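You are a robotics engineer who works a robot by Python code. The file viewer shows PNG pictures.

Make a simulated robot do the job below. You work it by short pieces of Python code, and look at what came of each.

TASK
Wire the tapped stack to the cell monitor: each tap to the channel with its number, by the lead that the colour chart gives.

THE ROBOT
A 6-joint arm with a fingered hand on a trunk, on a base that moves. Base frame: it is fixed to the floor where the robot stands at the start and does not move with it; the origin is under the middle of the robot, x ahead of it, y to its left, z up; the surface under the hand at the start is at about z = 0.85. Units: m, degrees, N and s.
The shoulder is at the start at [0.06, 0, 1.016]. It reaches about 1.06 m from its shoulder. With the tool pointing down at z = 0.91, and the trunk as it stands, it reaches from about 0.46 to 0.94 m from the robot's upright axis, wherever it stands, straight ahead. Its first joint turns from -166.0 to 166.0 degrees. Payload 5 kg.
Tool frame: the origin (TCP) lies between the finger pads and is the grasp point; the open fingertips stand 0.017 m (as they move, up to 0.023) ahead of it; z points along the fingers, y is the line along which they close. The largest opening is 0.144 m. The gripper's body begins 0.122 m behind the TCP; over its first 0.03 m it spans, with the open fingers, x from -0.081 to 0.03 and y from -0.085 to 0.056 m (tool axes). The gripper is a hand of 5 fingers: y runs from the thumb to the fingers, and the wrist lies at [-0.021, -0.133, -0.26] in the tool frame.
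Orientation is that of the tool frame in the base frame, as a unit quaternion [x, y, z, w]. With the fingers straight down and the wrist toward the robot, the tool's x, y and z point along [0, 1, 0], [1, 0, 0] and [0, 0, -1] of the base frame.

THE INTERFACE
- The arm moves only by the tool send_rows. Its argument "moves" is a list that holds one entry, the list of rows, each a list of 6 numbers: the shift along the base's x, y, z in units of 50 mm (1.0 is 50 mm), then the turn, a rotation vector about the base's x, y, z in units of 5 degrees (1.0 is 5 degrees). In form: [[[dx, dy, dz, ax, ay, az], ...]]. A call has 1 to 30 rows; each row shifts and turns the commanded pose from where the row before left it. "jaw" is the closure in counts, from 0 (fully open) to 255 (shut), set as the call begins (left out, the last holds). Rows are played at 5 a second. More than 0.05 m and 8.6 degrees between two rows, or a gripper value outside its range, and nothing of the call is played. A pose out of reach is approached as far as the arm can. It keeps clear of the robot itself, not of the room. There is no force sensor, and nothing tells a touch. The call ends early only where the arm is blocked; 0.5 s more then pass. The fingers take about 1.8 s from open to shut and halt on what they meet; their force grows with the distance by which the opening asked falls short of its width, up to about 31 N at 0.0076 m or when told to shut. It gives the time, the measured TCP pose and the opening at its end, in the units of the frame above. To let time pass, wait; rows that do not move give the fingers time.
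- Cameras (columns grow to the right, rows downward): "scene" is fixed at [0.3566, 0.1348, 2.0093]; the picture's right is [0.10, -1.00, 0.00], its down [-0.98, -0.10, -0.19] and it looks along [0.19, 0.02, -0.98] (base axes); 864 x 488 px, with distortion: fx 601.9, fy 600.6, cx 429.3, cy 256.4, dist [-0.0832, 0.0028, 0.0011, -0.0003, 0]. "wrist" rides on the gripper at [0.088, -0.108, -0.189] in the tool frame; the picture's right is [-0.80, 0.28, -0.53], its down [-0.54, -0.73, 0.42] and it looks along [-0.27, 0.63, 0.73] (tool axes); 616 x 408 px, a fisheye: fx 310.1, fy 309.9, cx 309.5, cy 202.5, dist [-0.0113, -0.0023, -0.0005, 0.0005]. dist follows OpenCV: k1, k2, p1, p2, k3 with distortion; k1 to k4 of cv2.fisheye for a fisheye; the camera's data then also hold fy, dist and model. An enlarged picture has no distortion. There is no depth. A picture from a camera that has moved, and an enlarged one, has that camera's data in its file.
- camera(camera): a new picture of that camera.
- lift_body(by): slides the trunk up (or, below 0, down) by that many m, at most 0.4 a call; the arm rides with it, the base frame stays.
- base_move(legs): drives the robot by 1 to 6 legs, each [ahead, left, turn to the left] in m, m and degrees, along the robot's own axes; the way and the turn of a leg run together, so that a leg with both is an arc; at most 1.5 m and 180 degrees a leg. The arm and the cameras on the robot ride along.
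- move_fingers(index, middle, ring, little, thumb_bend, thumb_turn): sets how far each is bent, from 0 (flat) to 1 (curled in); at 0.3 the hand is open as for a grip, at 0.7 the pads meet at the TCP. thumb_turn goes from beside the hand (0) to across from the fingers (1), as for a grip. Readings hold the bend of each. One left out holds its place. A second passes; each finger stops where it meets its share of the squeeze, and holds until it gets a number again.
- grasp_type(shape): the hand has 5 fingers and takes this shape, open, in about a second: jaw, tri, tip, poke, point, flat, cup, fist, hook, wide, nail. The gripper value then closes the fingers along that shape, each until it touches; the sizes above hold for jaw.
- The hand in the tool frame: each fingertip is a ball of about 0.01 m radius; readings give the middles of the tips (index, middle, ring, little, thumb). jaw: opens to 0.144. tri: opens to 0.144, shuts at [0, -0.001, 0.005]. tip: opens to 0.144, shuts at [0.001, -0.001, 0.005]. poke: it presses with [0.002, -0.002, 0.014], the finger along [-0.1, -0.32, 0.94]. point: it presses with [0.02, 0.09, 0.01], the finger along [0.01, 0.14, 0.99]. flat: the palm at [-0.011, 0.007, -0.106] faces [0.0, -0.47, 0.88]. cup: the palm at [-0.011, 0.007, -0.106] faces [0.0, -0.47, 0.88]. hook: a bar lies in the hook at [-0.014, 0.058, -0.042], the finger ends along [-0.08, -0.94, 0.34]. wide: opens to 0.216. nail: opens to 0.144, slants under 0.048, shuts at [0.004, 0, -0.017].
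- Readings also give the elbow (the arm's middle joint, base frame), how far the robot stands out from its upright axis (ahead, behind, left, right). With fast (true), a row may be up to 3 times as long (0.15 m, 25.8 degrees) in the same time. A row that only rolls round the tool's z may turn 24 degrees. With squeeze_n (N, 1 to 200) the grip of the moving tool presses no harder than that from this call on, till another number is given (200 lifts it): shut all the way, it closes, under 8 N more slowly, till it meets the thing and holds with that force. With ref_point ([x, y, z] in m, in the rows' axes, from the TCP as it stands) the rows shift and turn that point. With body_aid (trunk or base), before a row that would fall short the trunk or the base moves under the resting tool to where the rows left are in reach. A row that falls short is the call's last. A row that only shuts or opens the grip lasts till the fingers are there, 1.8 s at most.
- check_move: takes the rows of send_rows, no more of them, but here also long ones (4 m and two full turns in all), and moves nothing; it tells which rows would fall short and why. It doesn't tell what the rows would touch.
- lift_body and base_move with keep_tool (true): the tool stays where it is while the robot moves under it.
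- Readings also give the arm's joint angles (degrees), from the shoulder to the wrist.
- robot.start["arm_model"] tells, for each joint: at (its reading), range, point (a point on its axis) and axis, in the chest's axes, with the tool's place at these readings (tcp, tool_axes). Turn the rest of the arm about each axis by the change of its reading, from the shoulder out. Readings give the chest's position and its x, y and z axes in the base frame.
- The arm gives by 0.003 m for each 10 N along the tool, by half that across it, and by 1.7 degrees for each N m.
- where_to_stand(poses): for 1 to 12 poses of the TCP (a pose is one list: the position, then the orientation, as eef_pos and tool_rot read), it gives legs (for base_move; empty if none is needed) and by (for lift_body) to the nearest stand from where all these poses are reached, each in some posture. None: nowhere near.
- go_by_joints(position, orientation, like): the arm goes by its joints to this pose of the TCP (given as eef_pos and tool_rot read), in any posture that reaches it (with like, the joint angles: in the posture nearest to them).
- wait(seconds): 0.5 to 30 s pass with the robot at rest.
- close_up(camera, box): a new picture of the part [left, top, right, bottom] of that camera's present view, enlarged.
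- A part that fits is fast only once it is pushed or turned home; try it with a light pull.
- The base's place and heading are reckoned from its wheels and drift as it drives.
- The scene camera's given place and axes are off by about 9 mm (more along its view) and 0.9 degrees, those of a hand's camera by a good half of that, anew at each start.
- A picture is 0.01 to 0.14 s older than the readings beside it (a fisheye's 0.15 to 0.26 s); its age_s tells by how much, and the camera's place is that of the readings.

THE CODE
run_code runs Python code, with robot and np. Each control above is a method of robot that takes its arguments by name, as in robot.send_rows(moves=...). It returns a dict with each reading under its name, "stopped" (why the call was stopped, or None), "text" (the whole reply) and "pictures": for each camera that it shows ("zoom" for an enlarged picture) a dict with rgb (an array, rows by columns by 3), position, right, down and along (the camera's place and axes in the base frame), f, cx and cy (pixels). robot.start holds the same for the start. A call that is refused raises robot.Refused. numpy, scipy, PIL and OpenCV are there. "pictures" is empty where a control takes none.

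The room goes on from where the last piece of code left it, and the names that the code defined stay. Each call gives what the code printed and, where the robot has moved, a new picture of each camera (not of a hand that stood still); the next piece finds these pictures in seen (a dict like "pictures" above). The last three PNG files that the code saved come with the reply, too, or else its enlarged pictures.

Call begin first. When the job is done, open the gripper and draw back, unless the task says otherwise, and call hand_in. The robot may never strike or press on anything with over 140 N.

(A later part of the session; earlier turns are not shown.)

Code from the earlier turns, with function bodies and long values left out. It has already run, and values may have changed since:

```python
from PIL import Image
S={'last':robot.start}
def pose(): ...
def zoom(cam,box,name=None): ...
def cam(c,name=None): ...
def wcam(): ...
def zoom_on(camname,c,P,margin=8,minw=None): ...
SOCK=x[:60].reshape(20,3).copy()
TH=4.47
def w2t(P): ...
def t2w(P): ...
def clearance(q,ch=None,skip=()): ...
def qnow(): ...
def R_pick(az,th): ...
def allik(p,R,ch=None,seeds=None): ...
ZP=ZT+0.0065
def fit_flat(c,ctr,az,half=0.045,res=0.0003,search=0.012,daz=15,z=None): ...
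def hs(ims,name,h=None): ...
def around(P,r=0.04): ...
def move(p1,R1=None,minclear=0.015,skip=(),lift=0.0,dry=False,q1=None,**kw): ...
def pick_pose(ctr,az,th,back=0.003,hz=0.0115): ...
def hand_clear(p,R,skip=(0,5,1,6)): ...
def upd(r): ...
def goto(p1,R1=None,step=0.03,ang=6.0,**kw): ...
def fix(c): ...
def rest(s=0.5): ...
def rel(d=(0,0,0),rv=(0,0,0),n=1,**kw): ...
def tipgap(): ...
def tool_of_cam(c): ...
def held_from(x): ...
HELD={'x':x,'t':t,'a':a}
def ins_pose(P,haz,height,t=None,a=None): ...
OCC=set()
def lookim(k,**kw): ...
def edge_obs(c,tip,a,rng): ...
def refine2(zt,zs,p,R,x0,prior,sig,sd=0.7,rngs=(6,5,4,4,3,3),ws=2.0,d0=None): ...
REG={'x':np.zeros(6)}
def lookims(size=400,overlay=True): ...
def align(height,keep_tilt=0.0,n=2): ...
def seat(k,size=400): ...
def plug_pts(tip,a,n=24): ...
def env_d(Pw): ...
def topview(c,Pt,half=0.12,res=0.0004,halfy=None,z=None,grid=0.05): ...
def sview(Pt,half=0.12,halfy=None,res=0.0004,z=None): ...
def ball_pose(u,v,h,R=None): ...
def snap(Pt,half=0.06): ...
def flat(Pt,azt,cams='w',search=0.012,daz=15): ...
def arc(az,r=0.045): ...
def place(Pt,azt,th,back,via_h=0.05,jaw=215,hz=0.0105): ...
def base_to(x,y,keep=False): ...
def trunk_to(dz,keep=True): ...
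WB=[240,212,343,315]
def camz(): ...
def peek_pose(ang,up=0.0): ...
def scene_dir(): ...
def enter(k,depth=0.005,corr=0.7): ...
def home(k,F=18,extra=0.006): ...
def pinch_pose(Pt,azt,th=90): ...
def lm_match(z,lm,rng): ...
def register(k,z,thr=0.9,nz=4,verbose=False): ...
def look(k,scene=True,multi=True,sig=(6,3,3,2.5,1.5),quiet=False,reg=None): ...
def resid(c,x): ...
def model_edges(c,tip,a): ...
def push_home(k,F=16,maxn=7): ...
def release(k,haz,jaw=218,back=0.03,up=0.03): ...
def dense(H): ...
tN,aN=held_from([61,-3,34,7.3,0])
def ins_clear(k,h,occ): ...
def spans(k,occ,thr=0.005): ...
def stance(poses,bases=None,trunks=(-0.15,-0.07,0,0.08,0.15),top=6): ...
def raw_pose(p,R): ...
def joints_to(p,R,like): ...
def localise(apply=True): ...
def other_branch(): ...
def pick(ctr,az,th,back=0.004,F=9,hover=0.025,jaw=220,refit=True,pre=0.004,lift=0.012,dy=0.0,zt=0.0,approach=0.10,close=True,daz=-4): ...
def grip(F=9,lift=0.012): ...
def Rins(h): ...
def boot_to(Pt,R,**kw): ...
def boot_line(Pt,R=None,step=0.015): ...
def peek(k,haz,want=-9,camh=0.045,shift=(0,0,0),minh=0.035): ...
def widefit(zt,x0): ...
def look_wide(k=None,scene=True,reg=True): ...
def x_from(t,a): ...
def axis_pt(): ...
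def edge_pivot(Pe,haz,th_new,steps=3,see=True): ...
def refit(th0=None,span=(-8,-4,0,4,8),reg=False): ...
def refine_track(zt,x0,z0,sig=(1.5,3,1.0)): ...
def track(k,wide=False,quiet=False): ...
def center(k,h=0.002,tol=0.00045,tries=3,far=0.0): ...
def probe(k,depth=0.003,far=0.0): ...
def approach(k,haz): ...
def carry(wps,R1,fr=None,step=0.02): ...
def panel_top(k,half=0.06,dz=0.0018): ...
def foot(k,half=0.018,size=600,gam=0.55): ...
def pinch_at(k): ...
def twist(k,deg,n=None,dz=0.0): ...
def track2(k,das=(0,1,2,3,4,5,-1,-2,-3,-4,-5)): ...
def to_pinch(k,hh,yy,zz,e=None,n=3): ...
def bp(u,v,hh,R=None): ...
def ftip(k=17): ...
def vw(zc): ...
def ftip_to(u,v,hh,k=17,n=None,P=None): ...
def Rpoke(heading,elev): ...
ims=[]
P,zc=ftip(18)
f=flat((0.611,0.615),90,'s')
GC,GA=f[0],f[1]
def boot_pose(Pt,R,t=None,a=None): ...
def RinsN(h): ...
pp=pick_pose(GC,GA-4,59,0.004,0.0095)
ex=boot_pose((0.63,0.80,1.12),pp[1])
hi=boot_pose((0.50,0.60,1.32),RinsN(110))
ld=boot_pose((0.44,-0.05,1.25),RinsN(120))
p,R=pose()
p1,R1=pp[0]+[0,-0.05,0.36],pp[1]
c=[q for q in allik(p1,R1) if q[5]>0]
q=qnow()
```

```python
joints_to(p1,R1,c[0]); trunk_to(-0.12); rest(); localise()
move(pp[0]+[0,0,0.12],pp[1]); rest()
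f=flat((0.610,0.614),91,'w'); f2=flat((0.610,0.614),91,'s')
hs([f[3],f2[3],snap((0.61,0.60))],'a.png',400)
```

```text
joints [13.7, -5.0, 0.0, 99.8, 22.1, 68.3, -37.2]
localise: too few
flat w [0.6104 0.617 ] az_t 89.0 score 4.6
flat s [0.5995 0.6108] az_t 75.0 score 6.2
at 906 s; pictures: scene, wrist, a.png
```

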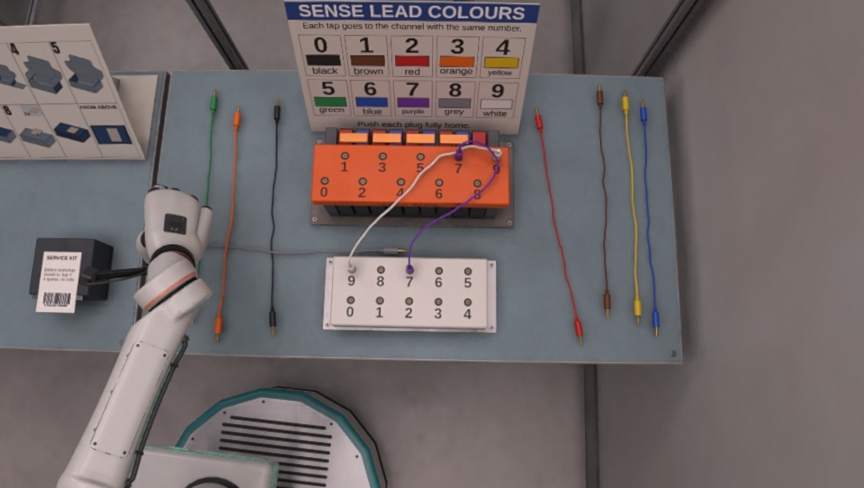

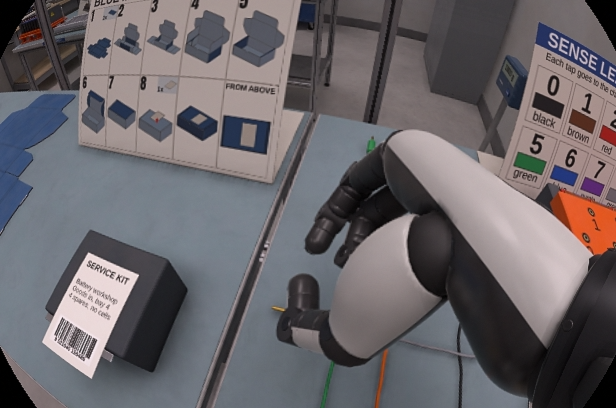

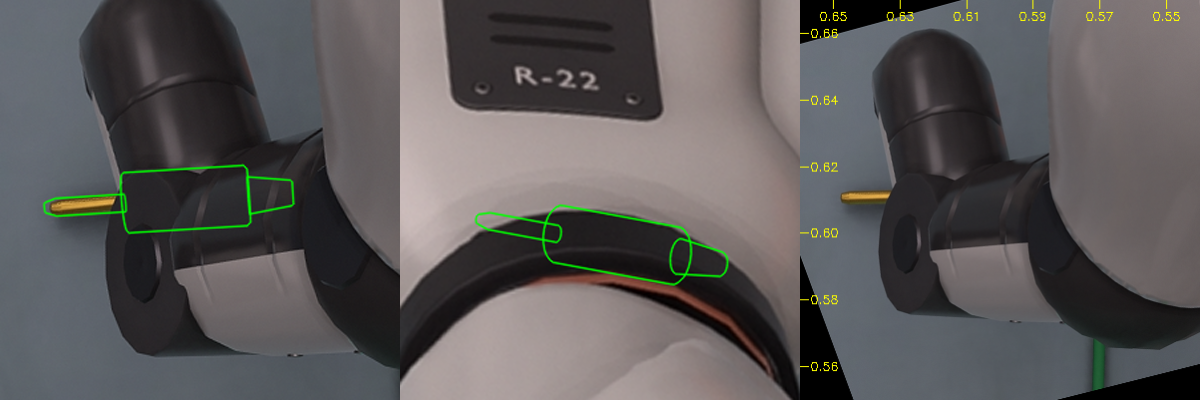

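```python
move(pp[0]+[0,0,0.03],pp[1],minclear=0.003); rest()
f=flat((0.6105,0.616),90,'w',search=0.006,daz=6)
hs([f[3],snap((0.61,0.60))],'a.png',400)
```

```text
flat w [0.6119 0.6162] az_t 91.5 score 6.3
at 908 s; pictures: scene, wrist, a.png
```

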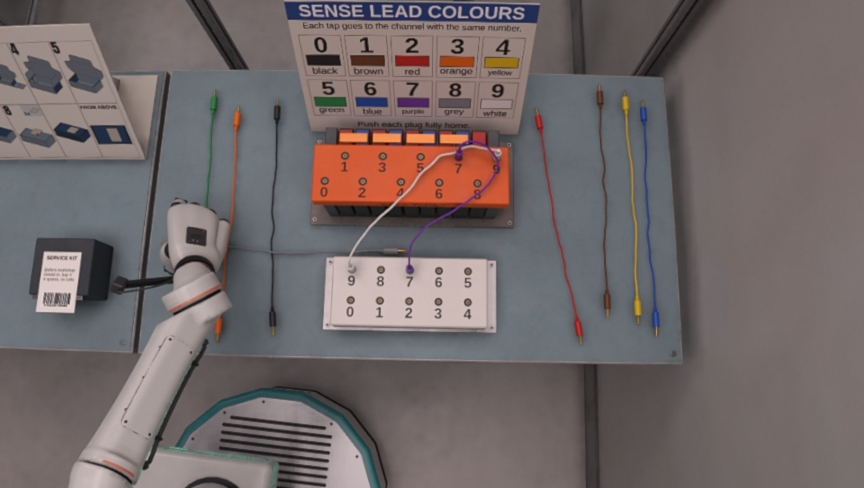

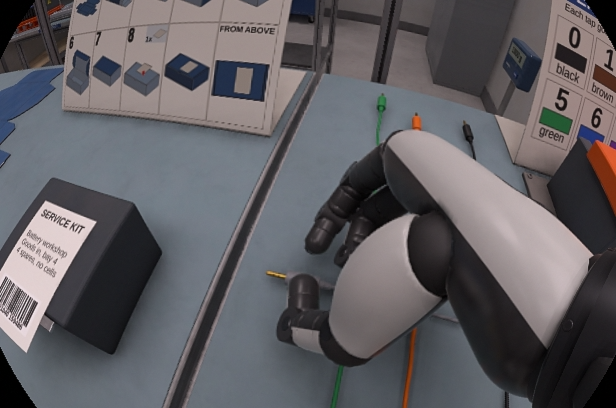

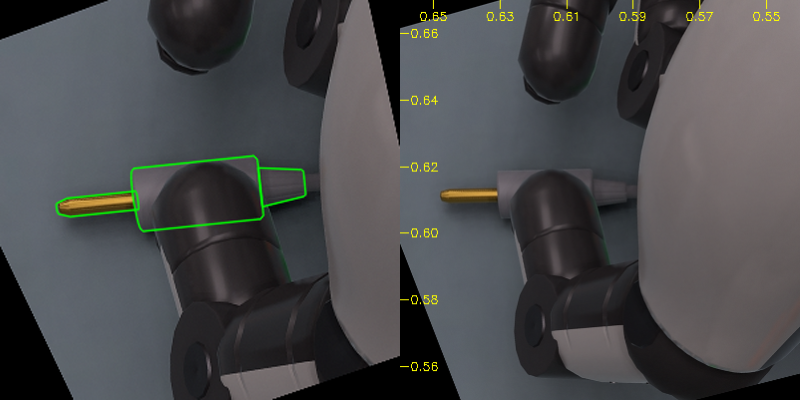

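```python
ims=pick(f[0],f[1],59,back=0.004,approach=0,refit=False,hover=0.025)
hs(ims,'a.png',380)
```

```text
down [ 1.1 -3.3  0.1]
grip gap 32.0 28.3 z [-0.2 -3.8 10.6]
look lm []  d [0. 0. 0.] held [57.3 -5.3 38.5  7.1  0.1] [56.] gap 28.3
at 916 s; pictures: scene, wrist, a.png
```

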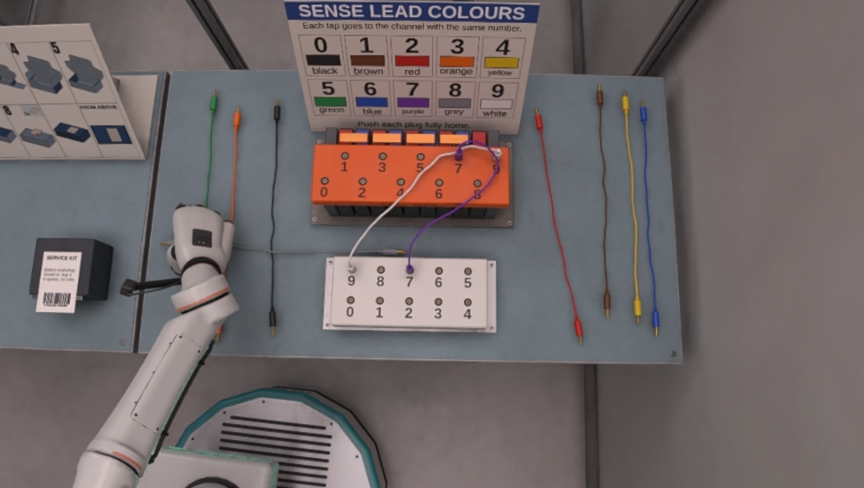

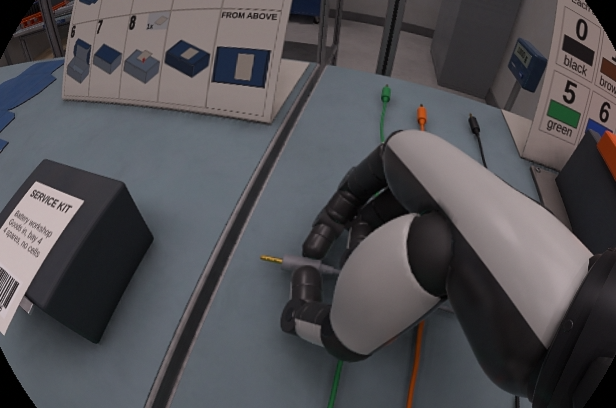

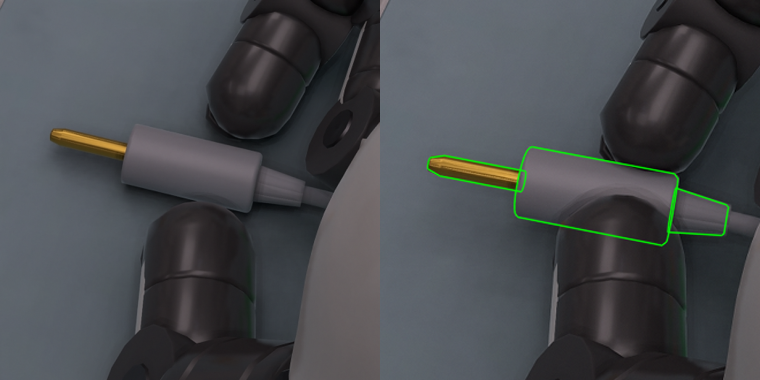

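```python
R=pose()[1]; ims=[]
for P in ((0.612,0.64,0.91),(0.62,0.70,0.99),(0.63,0.76,1.05)):
    p1,_=boot_pose(P,R,HELD['t'],HELD['a']); print(move(p1,R,dry=True)['clear']); goto(p1,R,step=0.012); rest()
    ims.append(sview((0.66,0.50),0.22,0.26,0.001))
print(tipgap()); hs(ims,'a.png')
```

```text
(0.0245, 'table', 0)
(0.0212, 'kit', 5)
(0.0403, 'kit', 5)
29.2
at 924 s; pictures: scene, wrist, a.png
```

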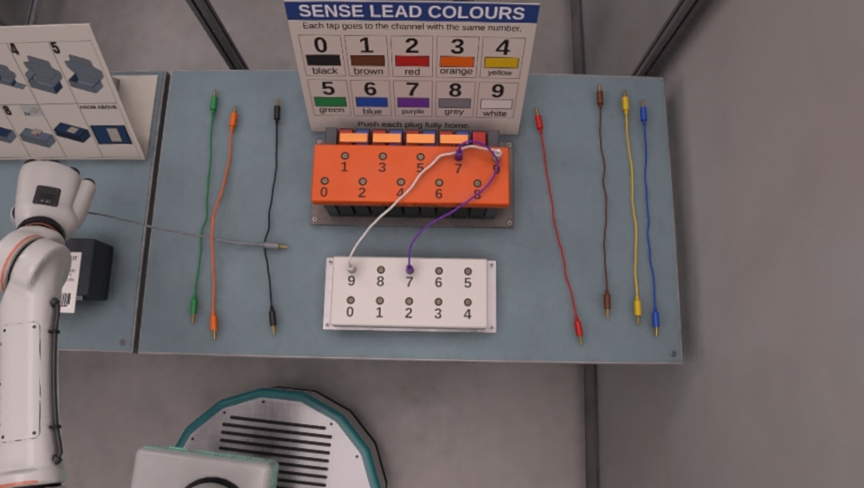

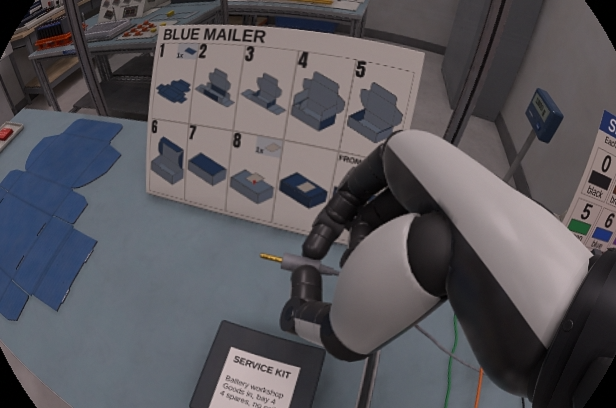

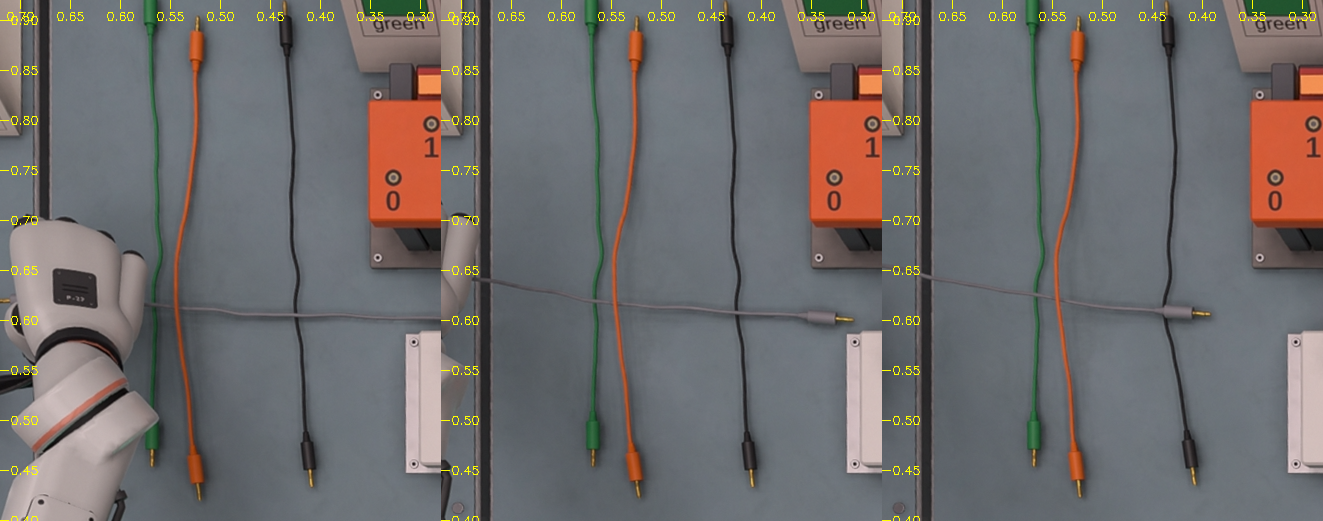

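```python
ims=[]
for P in ((0.63,0.745,1.11),(0.63,0.75,1.16),(0.63,0.755,1.20)):
    p1,_=boot_pose(P,R,HELD['t'],HELD['a']); print(move(p1,R,dry=True)['clear']); goto(p1,R,step=0.01); rest()
    ims.append(sview((0.66,0.50),0.22,0.26,0.001))
print(tipgap()); hs(ims,'a.png')
```

```text
(0.1018, 'sign2', 2)
(0.1036, 'sign2', 2)
(0.1211, 'sign2', 2)
27.0
at 930 s; pictures: scene, wrist, a.png
```

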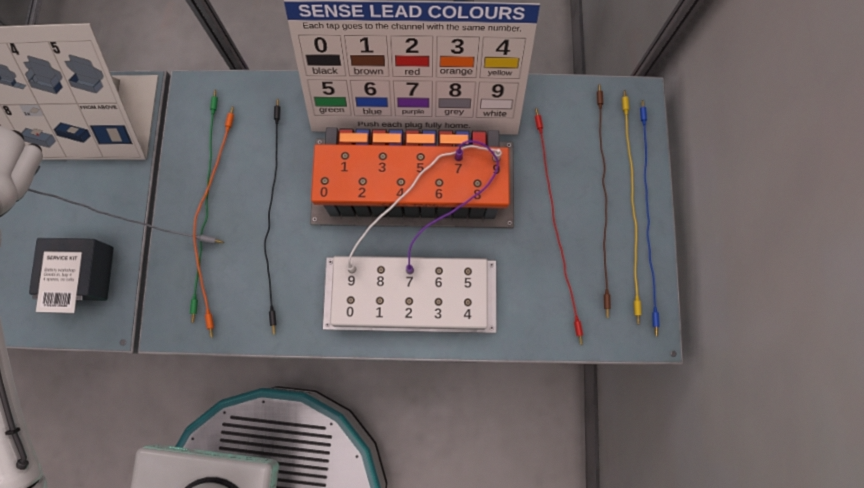

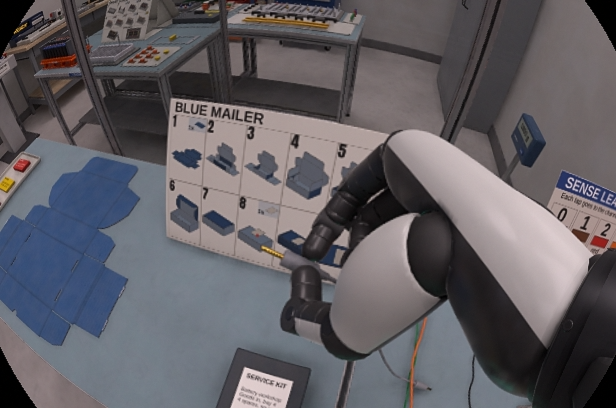

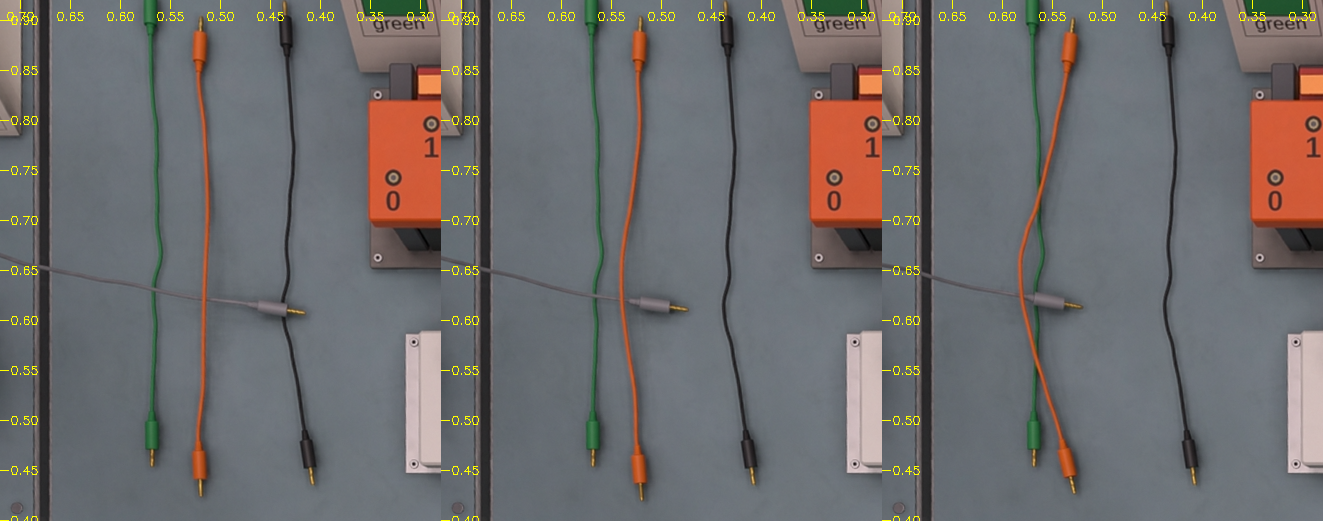

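```python
im0=refit(66,span=(-8,-4,0,4,8,12)); ims=[]
for P in ((0.625,0.68,1.215),(0.62,0.61,1.245),(0.62,0.58,1.275)):
    p1,_=boot_pose(P,R,HELD['t'],HELD['a']); print(move(p1,R,dry=True)['clear']); goto(p1,R,step=0.012); rest()
    ims.append(sview((0.66,0.50),0.22,0.26,0.001))
print(tipgap()); hs(ims,'a.png'); hs([im0,refit()],'b.png')
```

```text
refit [([82.5, -3.4, 36.2, 7.9, -1.2], 57), ([82.5, -3.4, 36.2, 7.9, -1.2], 57), ([82.3, -3.3, 36.2, 8.1, -1.1], 57), ([66.5, 5.0, 38.6, 7.5, -1.5], 55)]
(0.1344, 'sign2', 1)
(0.1509, 'sign2', 1)
(0.1949, 'sign2', 1)
26.4
refit [([83.1, -1.7, 36.3, 8.4, -0.5], 50), ([83.1, -1.7, 36.3, 8.4, -0.5], 50), ([86.1, -3.2, 36.1, 8.4, -0.6], 49), ([86.8, -3.8, 36.2, 8.0, -0.7], 49)]
at 939 s; pictures: scene, wrist, a.png, b.png
```

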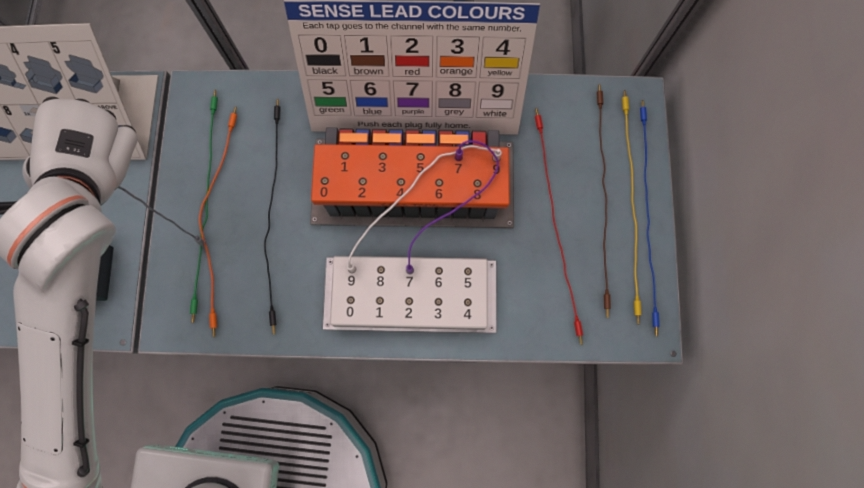

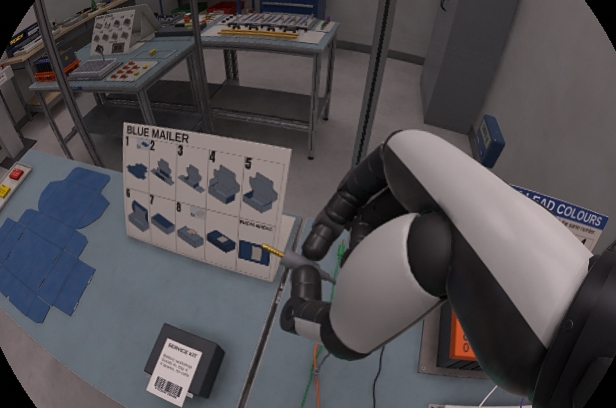

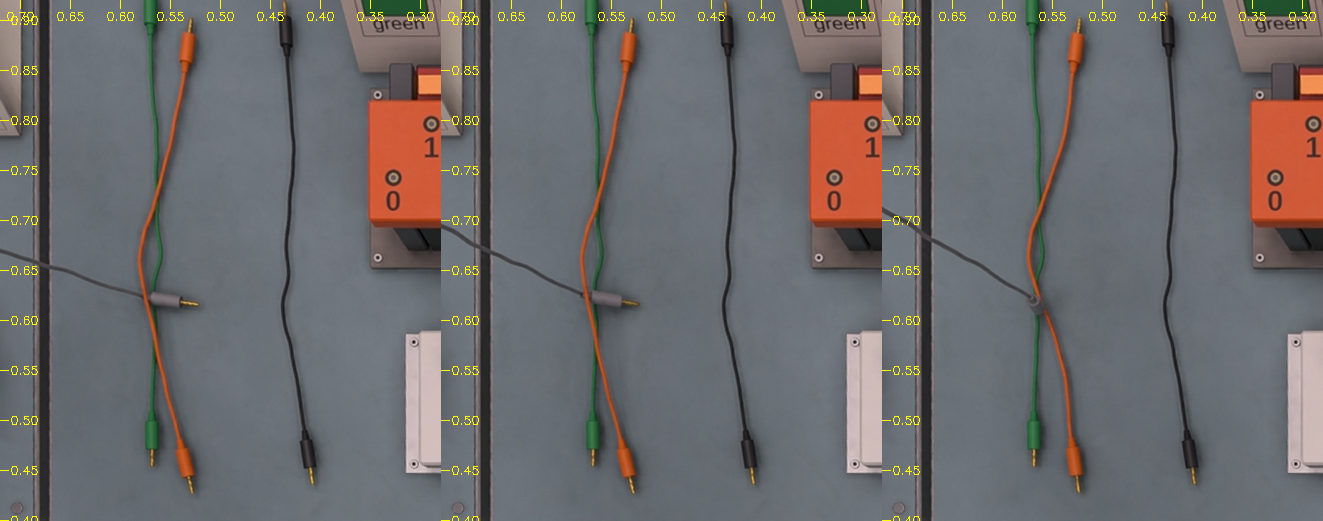

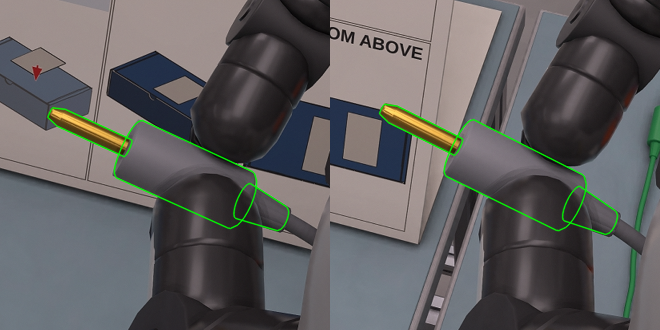

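```python
p1,_=boot_pose((0.61,0.575,1.325),R,HELD['t'],HELD['a']); goto(p1,R,step=0.015); rest()
a=sview((0.66,0.50),0.22,0.26,0.001); hs([a,cam('wrist')['rgb']],'a.png')
Rq=R_pick(90+TH,59)
ld=boot_pose((0.44,-0.09,1.29),Rq); rg=pick_pose(t2w([0.475,0.21,0]),94,59,0.004,0.0545)
stance([ld,rg,ins_pose(SOCK[8],115,-0.018,tN,aN)],bases=[(-0.1,0.0),(-0.1,0.08),(-0.1,0.15),(-0.1,0.25)],top=10); print(qnow())
```

```text
(422, (-0.1, 0.0), -0.15, [[28, 13, 38, -3, 128, -47], [-13, -8, 120, 31, 34, -17], [-46, 17, 100, -100, 74, 20]])
(463, (-0.1, 0.15), -0.07, [[43, 19, 44, 1, 130, -66], [10, -3, 128, 51, 44, -60], [-32, 10, 122, -113, 59, 43]])
(476, (-0.1, 0.08), -0.07, [[37, 9, 57, 5, 119, -58], [-1, -4, 128, 53, 35, -50], [-39, 15, 115, -108, 66, 38]])
(499, (-0.1, 0.0), -0.07, [[28, 1, 66, 7, 109, -48], [-13, -2, 127, 52, 25, -36], [-46, 23, 104, -104, 72, 32]])
(518, (-0.1, 0.25), 0, [[51, 28, 41, 1, 130, -76], [24, 8, 126, 56, 51, -82], [-19, 12, 132, -133, 54, 63]])
(524, (-0.1, 0.15), 0, [[43, 11, 65, 8, 115, -68], [10, 4, 131, 66, 39, -76], [-32, 18, 124, -121, 61, 54]])
(545, (-0.1, 0.25), 0.15, [[51, 20, 74, -100, -105, 165], [23, 28, 127, -75, -47, 92], [-19, 36, 129, 67, -68, -63]])
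(562, (-0.1, 0.08), 0, [[37, 3, 74, 11, 107, -60], [-1, 3, 132, 74, 31, -71], [-39, 22, 116, -114, 66, 49]])
(571, (-0.1, 0.15), 0.15, [[43, 7, 91, -104, -94, 163], [10, 26, 132, -60, -41, 84], [-32, 39, 121, 83, -69, -69]])
(587, (-0.1, 0.25), 0.08, [[51, 21, 62, 9, 115, -78], [24, 18, 128, 69, 47, -98], [-19, 24, 131, -144, 62, 74]])
[ 10.2  20.2   0.   24.5  -8.2 120.5 -27.7]
at 942 s; pictures: scene, wrist, a.png
```

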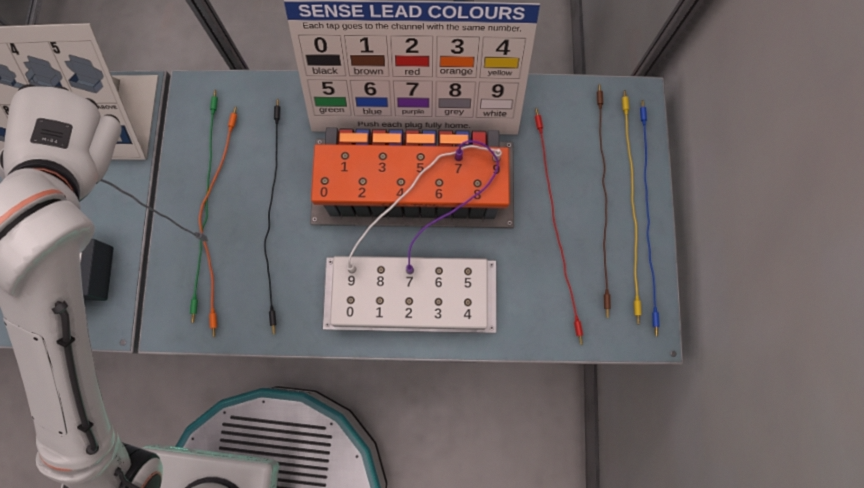

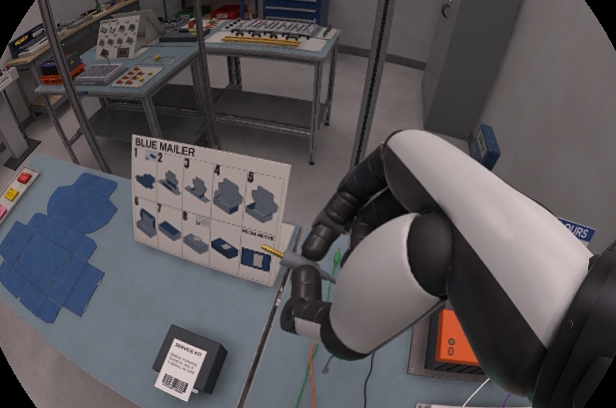

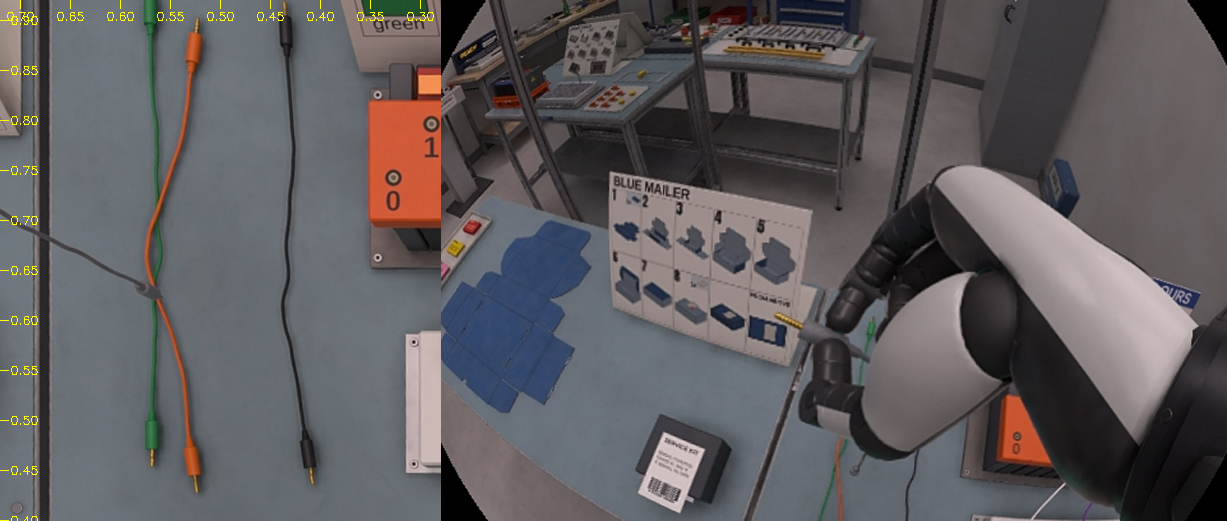

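```python
trunk_to(-0.06)
p1,_=boot_pose((0.50,0.46,1.345),R,HELD['t'],HELD['a']); print(move(p1,R,dry=True)); goto(p1,R,step=0.015)
base_to(-0.095,0.03); rest()
print(tipgap(),qnow(),w2t(pose()[0]+pose()[1].apply(HELD['t']-0.056*HELD['a'])))
hs([sview((0.55,-0.05),0.22,0.2,0.001),refit()],'a.png')
```

```text
{'n': 7, 'clear': (0.2734, 'sign2', 1), 'margin': 44.8, 'q6': 102.1, 'end': [32, -1, 60, 3, 119, -49]}
base [-0.098  0.027  0.959]
27.5 [ 32.3  -0.8   0.   59.9   2.9 119.6 -49.6] [ 0.3997 -0.0592  1.3453]
refit [([81.7, -3.2, 36.4, 7.6, -0.9], 46), ([81.7, -3.1, 36.4, 7.6, -0.9], 46), ([81.7, -3.1, 36.4, 7.6, -0.9], 46), ([81.7, -3.2, 36.4, 7.6, -0.9], 46)]
at 952 s; pictures: scene, wrist, a.png
```

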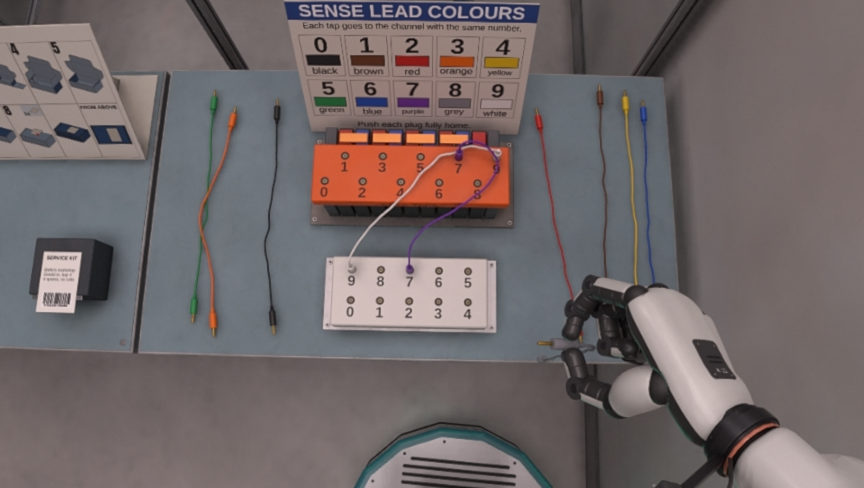

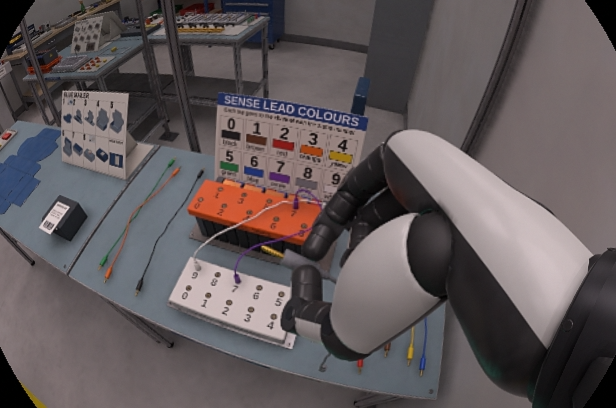

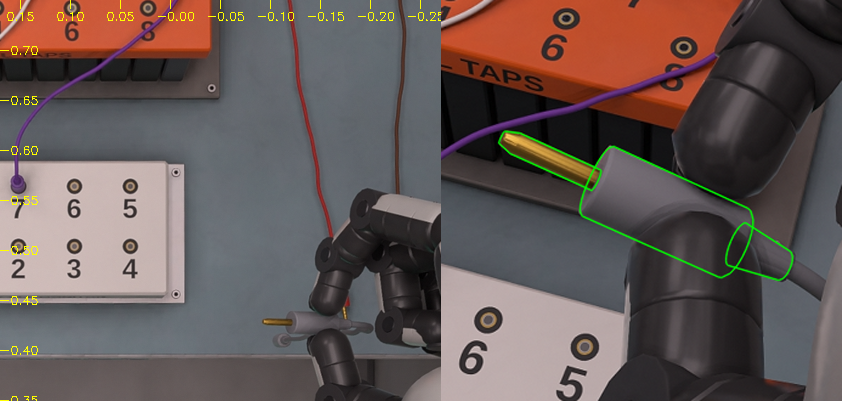

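```python
localise()
ims=[]
boot_line((0.422,-0.083,1.30)); rest(1.0); boot_line((0.422,-0.083,1.265),step=0.01); rest(); ims.append(sview((0.53,-0.05),0.16,0.15,0.0008))
for P in ((0.45,-0.08,1.25),(0.52,-0.07,1.22),(0.58,-0.05,1.175)): boot_line(P)
rest(); ims.append(sview((0.53,-0.05),0.16,0.15,0.0008)); print(qnow())
for P in ((0.60,0.0,1.145),(0.58,0.08,1.105),(0.54,0.15,1.035)): boot_line(P)
rest(); ims.append(sview((0.53,-0.05),0.16,0.15,0.0008)); print(qnow(),tipgap())
hs(ims,'a.png')
for u,v in ((0.475,0.235),(0.48,0.22),(0.485,0.21),(0.475,0.22)): print(u,v,hand_clear(*pick_pose(t2w([u,v,0]),90,59,0.004,0.0545)))
```

```text
localise n 16 shift mm [0.1 2.2 0.6] deg [-0.01 -0.02 -0.03] rms 0.2
[ 19.7  13.2   0.   69.5  15.5  84.8 -40.1]
[ -2.8  -1.7   0.  106.8  27.3  46.5 -24. ] 28.0
0.475 0.235 (0.0045, 'mon', 14)
0.48 0.22 (0.0045, 'mon', 14)
0.485 0.21 (0.0045, 'mon', 14)
0.475 0.22 (0.0045, 'mon', 14)
at 971 s; pictures: scene, wrist, a.png
```

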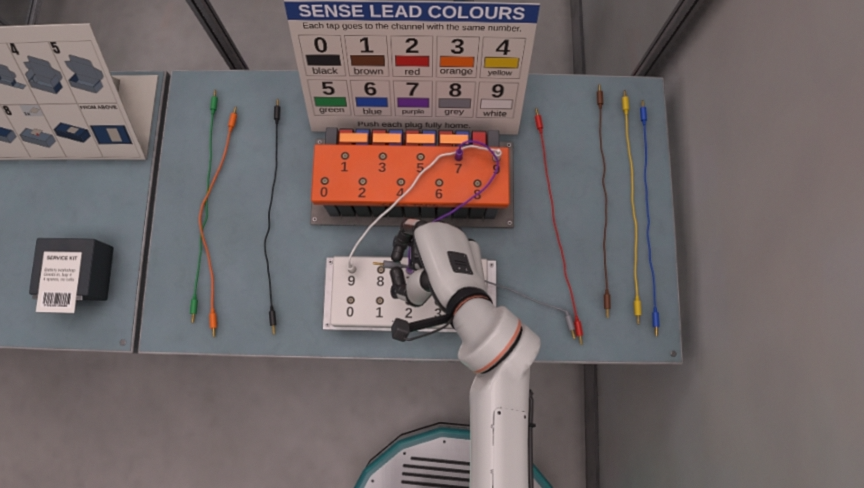

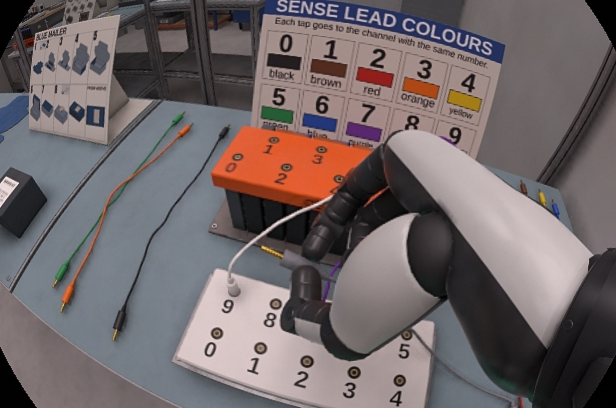

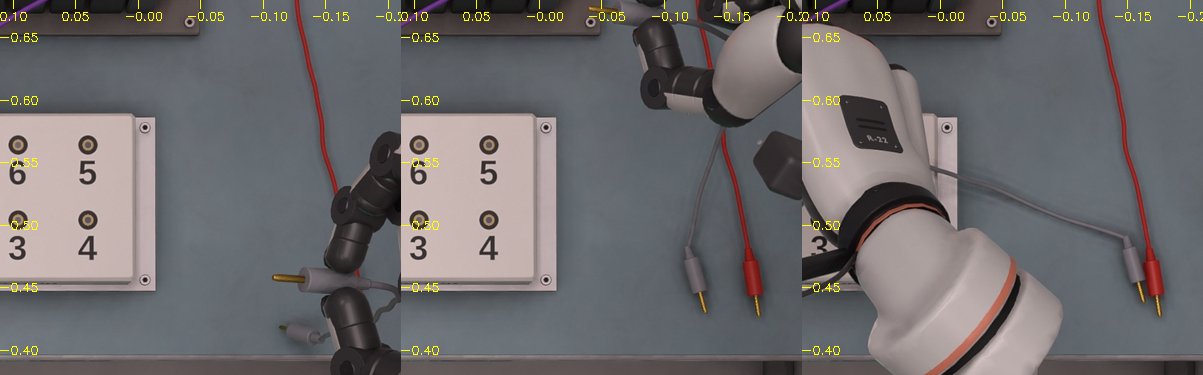

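```python
trunk_to(-0.13)
RG=(0.478,0.236)
p1,R1=pick_pose(t2w([RG[0],RG[1],0]),90+TH-4,59,0.004,0.0545)
print(move(p1+[0,0,0.05],R1,dry=True,minclear=0.0))
move(p1+[0,0,0.05],R1,minclear=0.0,step=0.015); goto(p1+[0,0,0.015],R1,step=0.012); rest()
REG['x']=np.zeros(6); z=fix(zoom('wrist',WB)); zc,js,xr=register(None,z); pc,Rc=tool_of_cam(zc); print(js,np.round((pc-p1)*1000,1),qnow())
hs([sview((0.53,-0.05),0.16,0.15,0.0008),refit(),cam('wrist')['rgb']],'a.png',400)
```

```text
{'n': 6, 'clear': (0.0381, 'plug9', 1), 'margin': 28.4, 'q6': 35.6, 'end': [-14, -11, 119, 21, 36, -6]}
[14, 14] [ 1.9  1.4 14.5] [-13.5  -9.1   0.  122.4  28.4  30.6 -10.6]
refit [([79.5, -3.3, 37.0, 8.1, -1.0], 53), ([79.5, -3.3, 37.0, 8.2, -1.0], 53), ([79.5, -3.3, 37.0, 8.1, -1.0], 53), ([79.5, -3.3, 37.0, 8.1, -1.0], 53)]
at 978 s; pictures: scene, wrist, a.png
```

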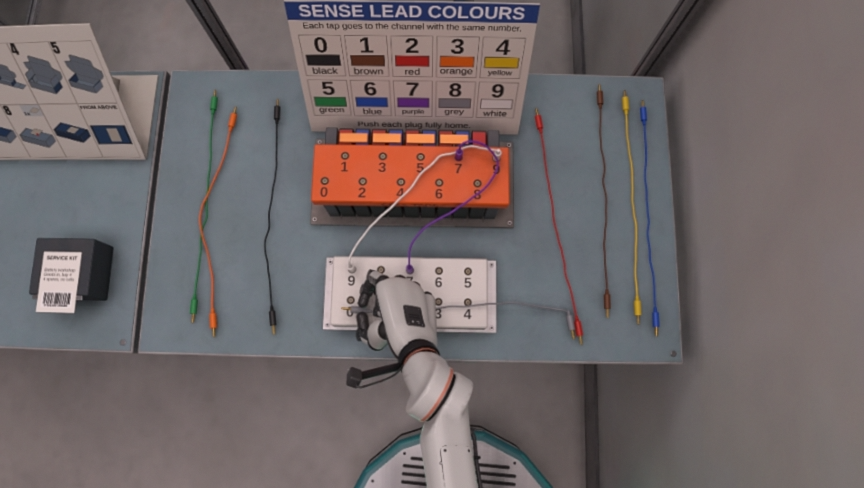

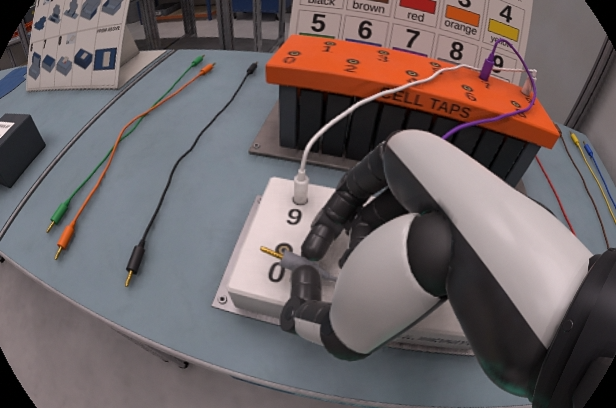

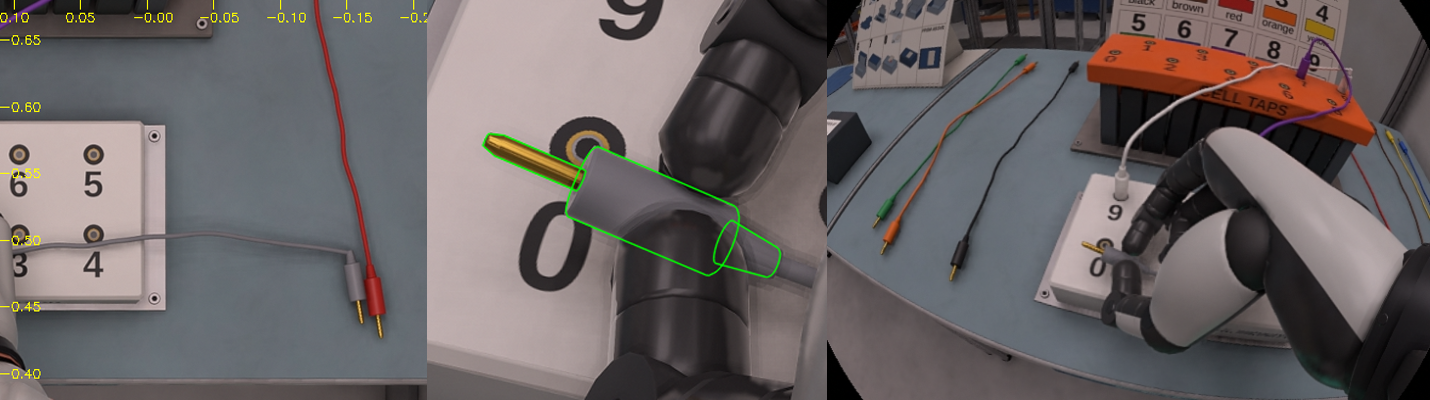

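```python
rel(p1+[0,0,0.002]-pc,n=3); rest(); i0=refit(62,span=(-8,-4,0,4,8,12))
rel([0,0,-0.005],n=2); rest(); i1=refit(60,span=(-8,-4,0,4,8)); print(tipgap())
hs([i0,i1],'a.png',400)
```

```text
refit [([66.7, 2.7, 39.2, 7.7, -0.3], 62), ([66.7, 2.7, 39.2, 7.7, -0.3], 62), ([66.7, 2.8, 39.2, 7.7, -0.3], 62), ([55.0, 8.5, 40.3, 6.8, -0.9], 39)]
refit [([63.7, 3.1, 39.7, 6.8, -0.1], 57), ([63.7, 3.0, 39.7, 6.8, -0.1], 57), ([63.7, 3.1, 39.7, 6.8, -0.1], 57), ([63.7, 3.1, 39.7, 6.8, -0.1], 57)]
26.7
at 981 s; pictures: scene, wrist, a.png
```

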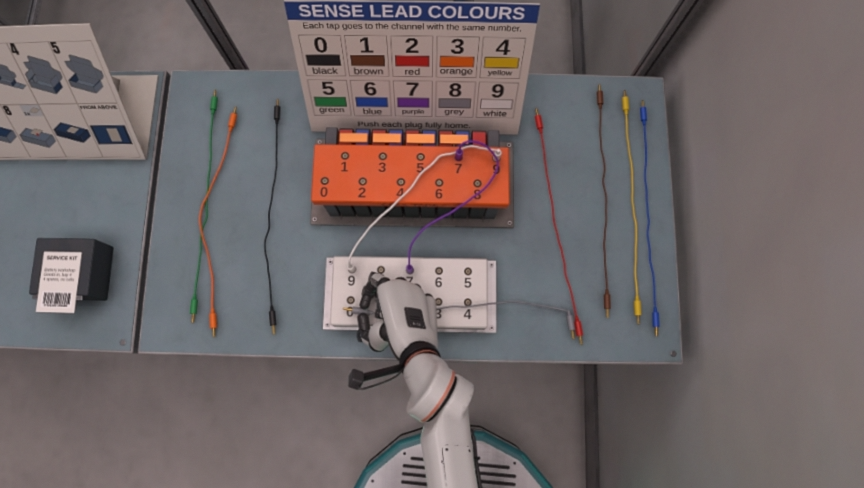

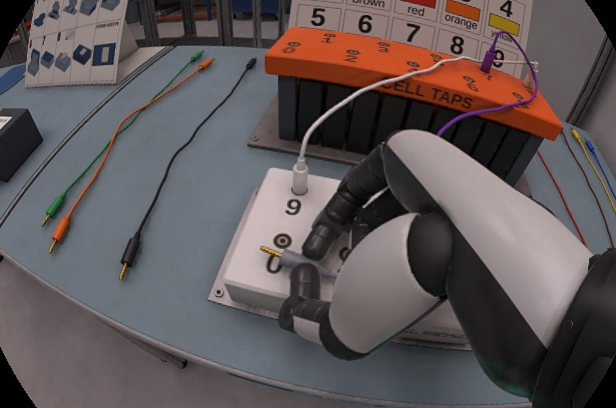

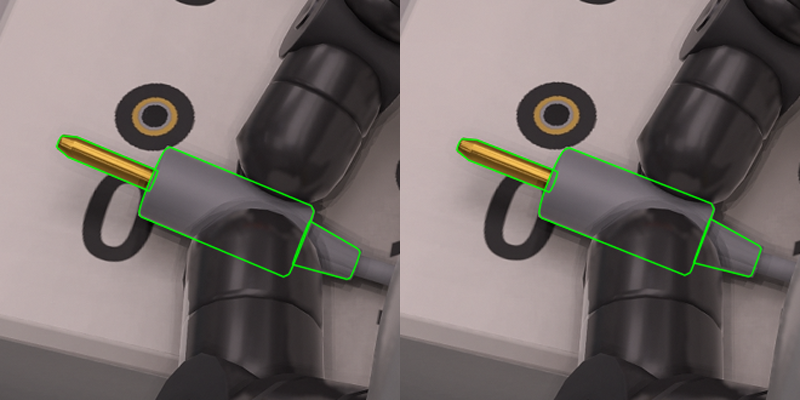

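```python
rel(jaw=222); rest(); rel([0,0,0.012],n=2); rest()
z=fix(zoom_on('wrist',fix(wcam()),around(t2w([RG[0],RG[1],ZP+0.045])),3,103)); f=fit_flat(z,t2w([RG[0],RG[1]+0.004,ZP+0.045]),94,search=0.012,daz=12,z=ZP+0.045)
print(w2t(f[0]),f[1]-TH,f[2]); hs([f[3]],'a.png',400)
```

```text
[0.4757 0.2394 0.9025] 85.53 7.73201169678088
at 984 s; pictures: scene, wrist, a.png
```

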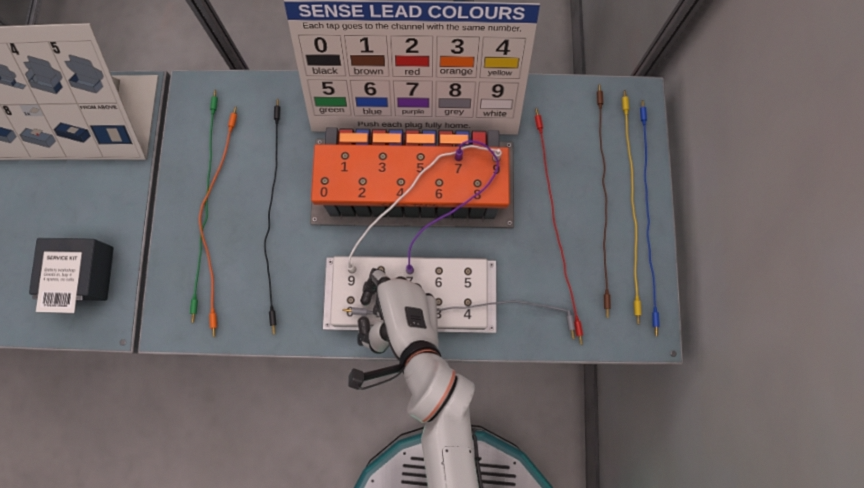

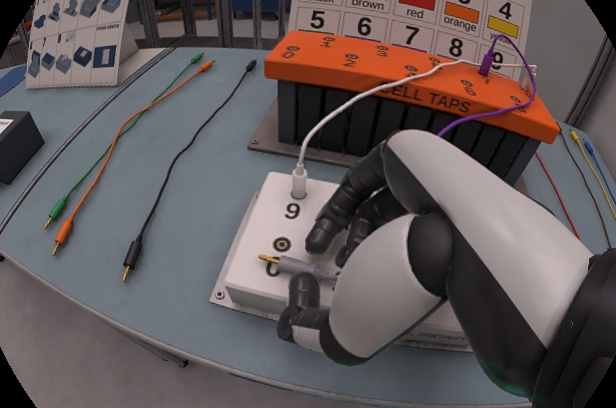

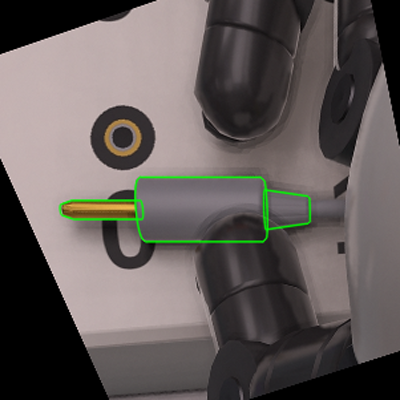

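```python
ims=pick(f[0],f[1],59,back=0.003,approach=0,refit=False,hover=0.014,zt=0.045,jaw=None)
hs(ims,'a.png',380)
K,HAZ=8,115
stance([ins_pose(SOCK[8],115,0.06),ins_pose(SOCK[8],115,-0.018)],bases=[(-0.098,0.027),(-0.1,0.1),(-0.1,0.2)],top=8)
```

```text
down [-0.3 -0.1  0.6]
grip gap 27.1 27.3 z [ 1.3  0.6 13. ]
look lm []  d [0. 0. 0.] held [57.4 -5.2 35.2  6.9 -1.6] [56.] gap 27.3
(15, (-0.098, 0.027), 0.15, [[-43, 33, 111, -116, 68, 58], [-43, 43, 109, -121, 69, 67]])
(17, (-0.098, 0.027), 0.08, [[-43, 25, 111, -110, 67, 49], [-43, 34, 111, -116, 68, 59]])
(18, (-0.098, 0.027), 0, [[-43, 17, 109, -104, 67, 37], [-43, 25, 111, -110, 67, 49]])
(20, (-0.098, 0.027), -0.07, [[-43, 12, 105, -99, 69, 26], [-43, 18, 109, -105, 67, 38]])
(21, (-0.098, 0.027), -0.15, [[-43, 9, 98, -94, 71, 13], [-43, 12, 105, -99, 69, 25]])
(45, (-0.098, 0.027), 0.15, [[-43, 33, 111, 101, -68, -85], [-43, 43, 109, 97, -69, -75]])
(47, (-0.098, 0.027), 0.08, [[-43, 25, 111, 106, -67, -94], [-43, 34, 111, 101, -68, -84]])
(48, (-0.098, 0.027), 0, [[-43, 17, 109, 113, -67, -106], [-43, 25, 111, 106, -67, -95]])
at 991 s; pictures: scene, wrist, a.png
```

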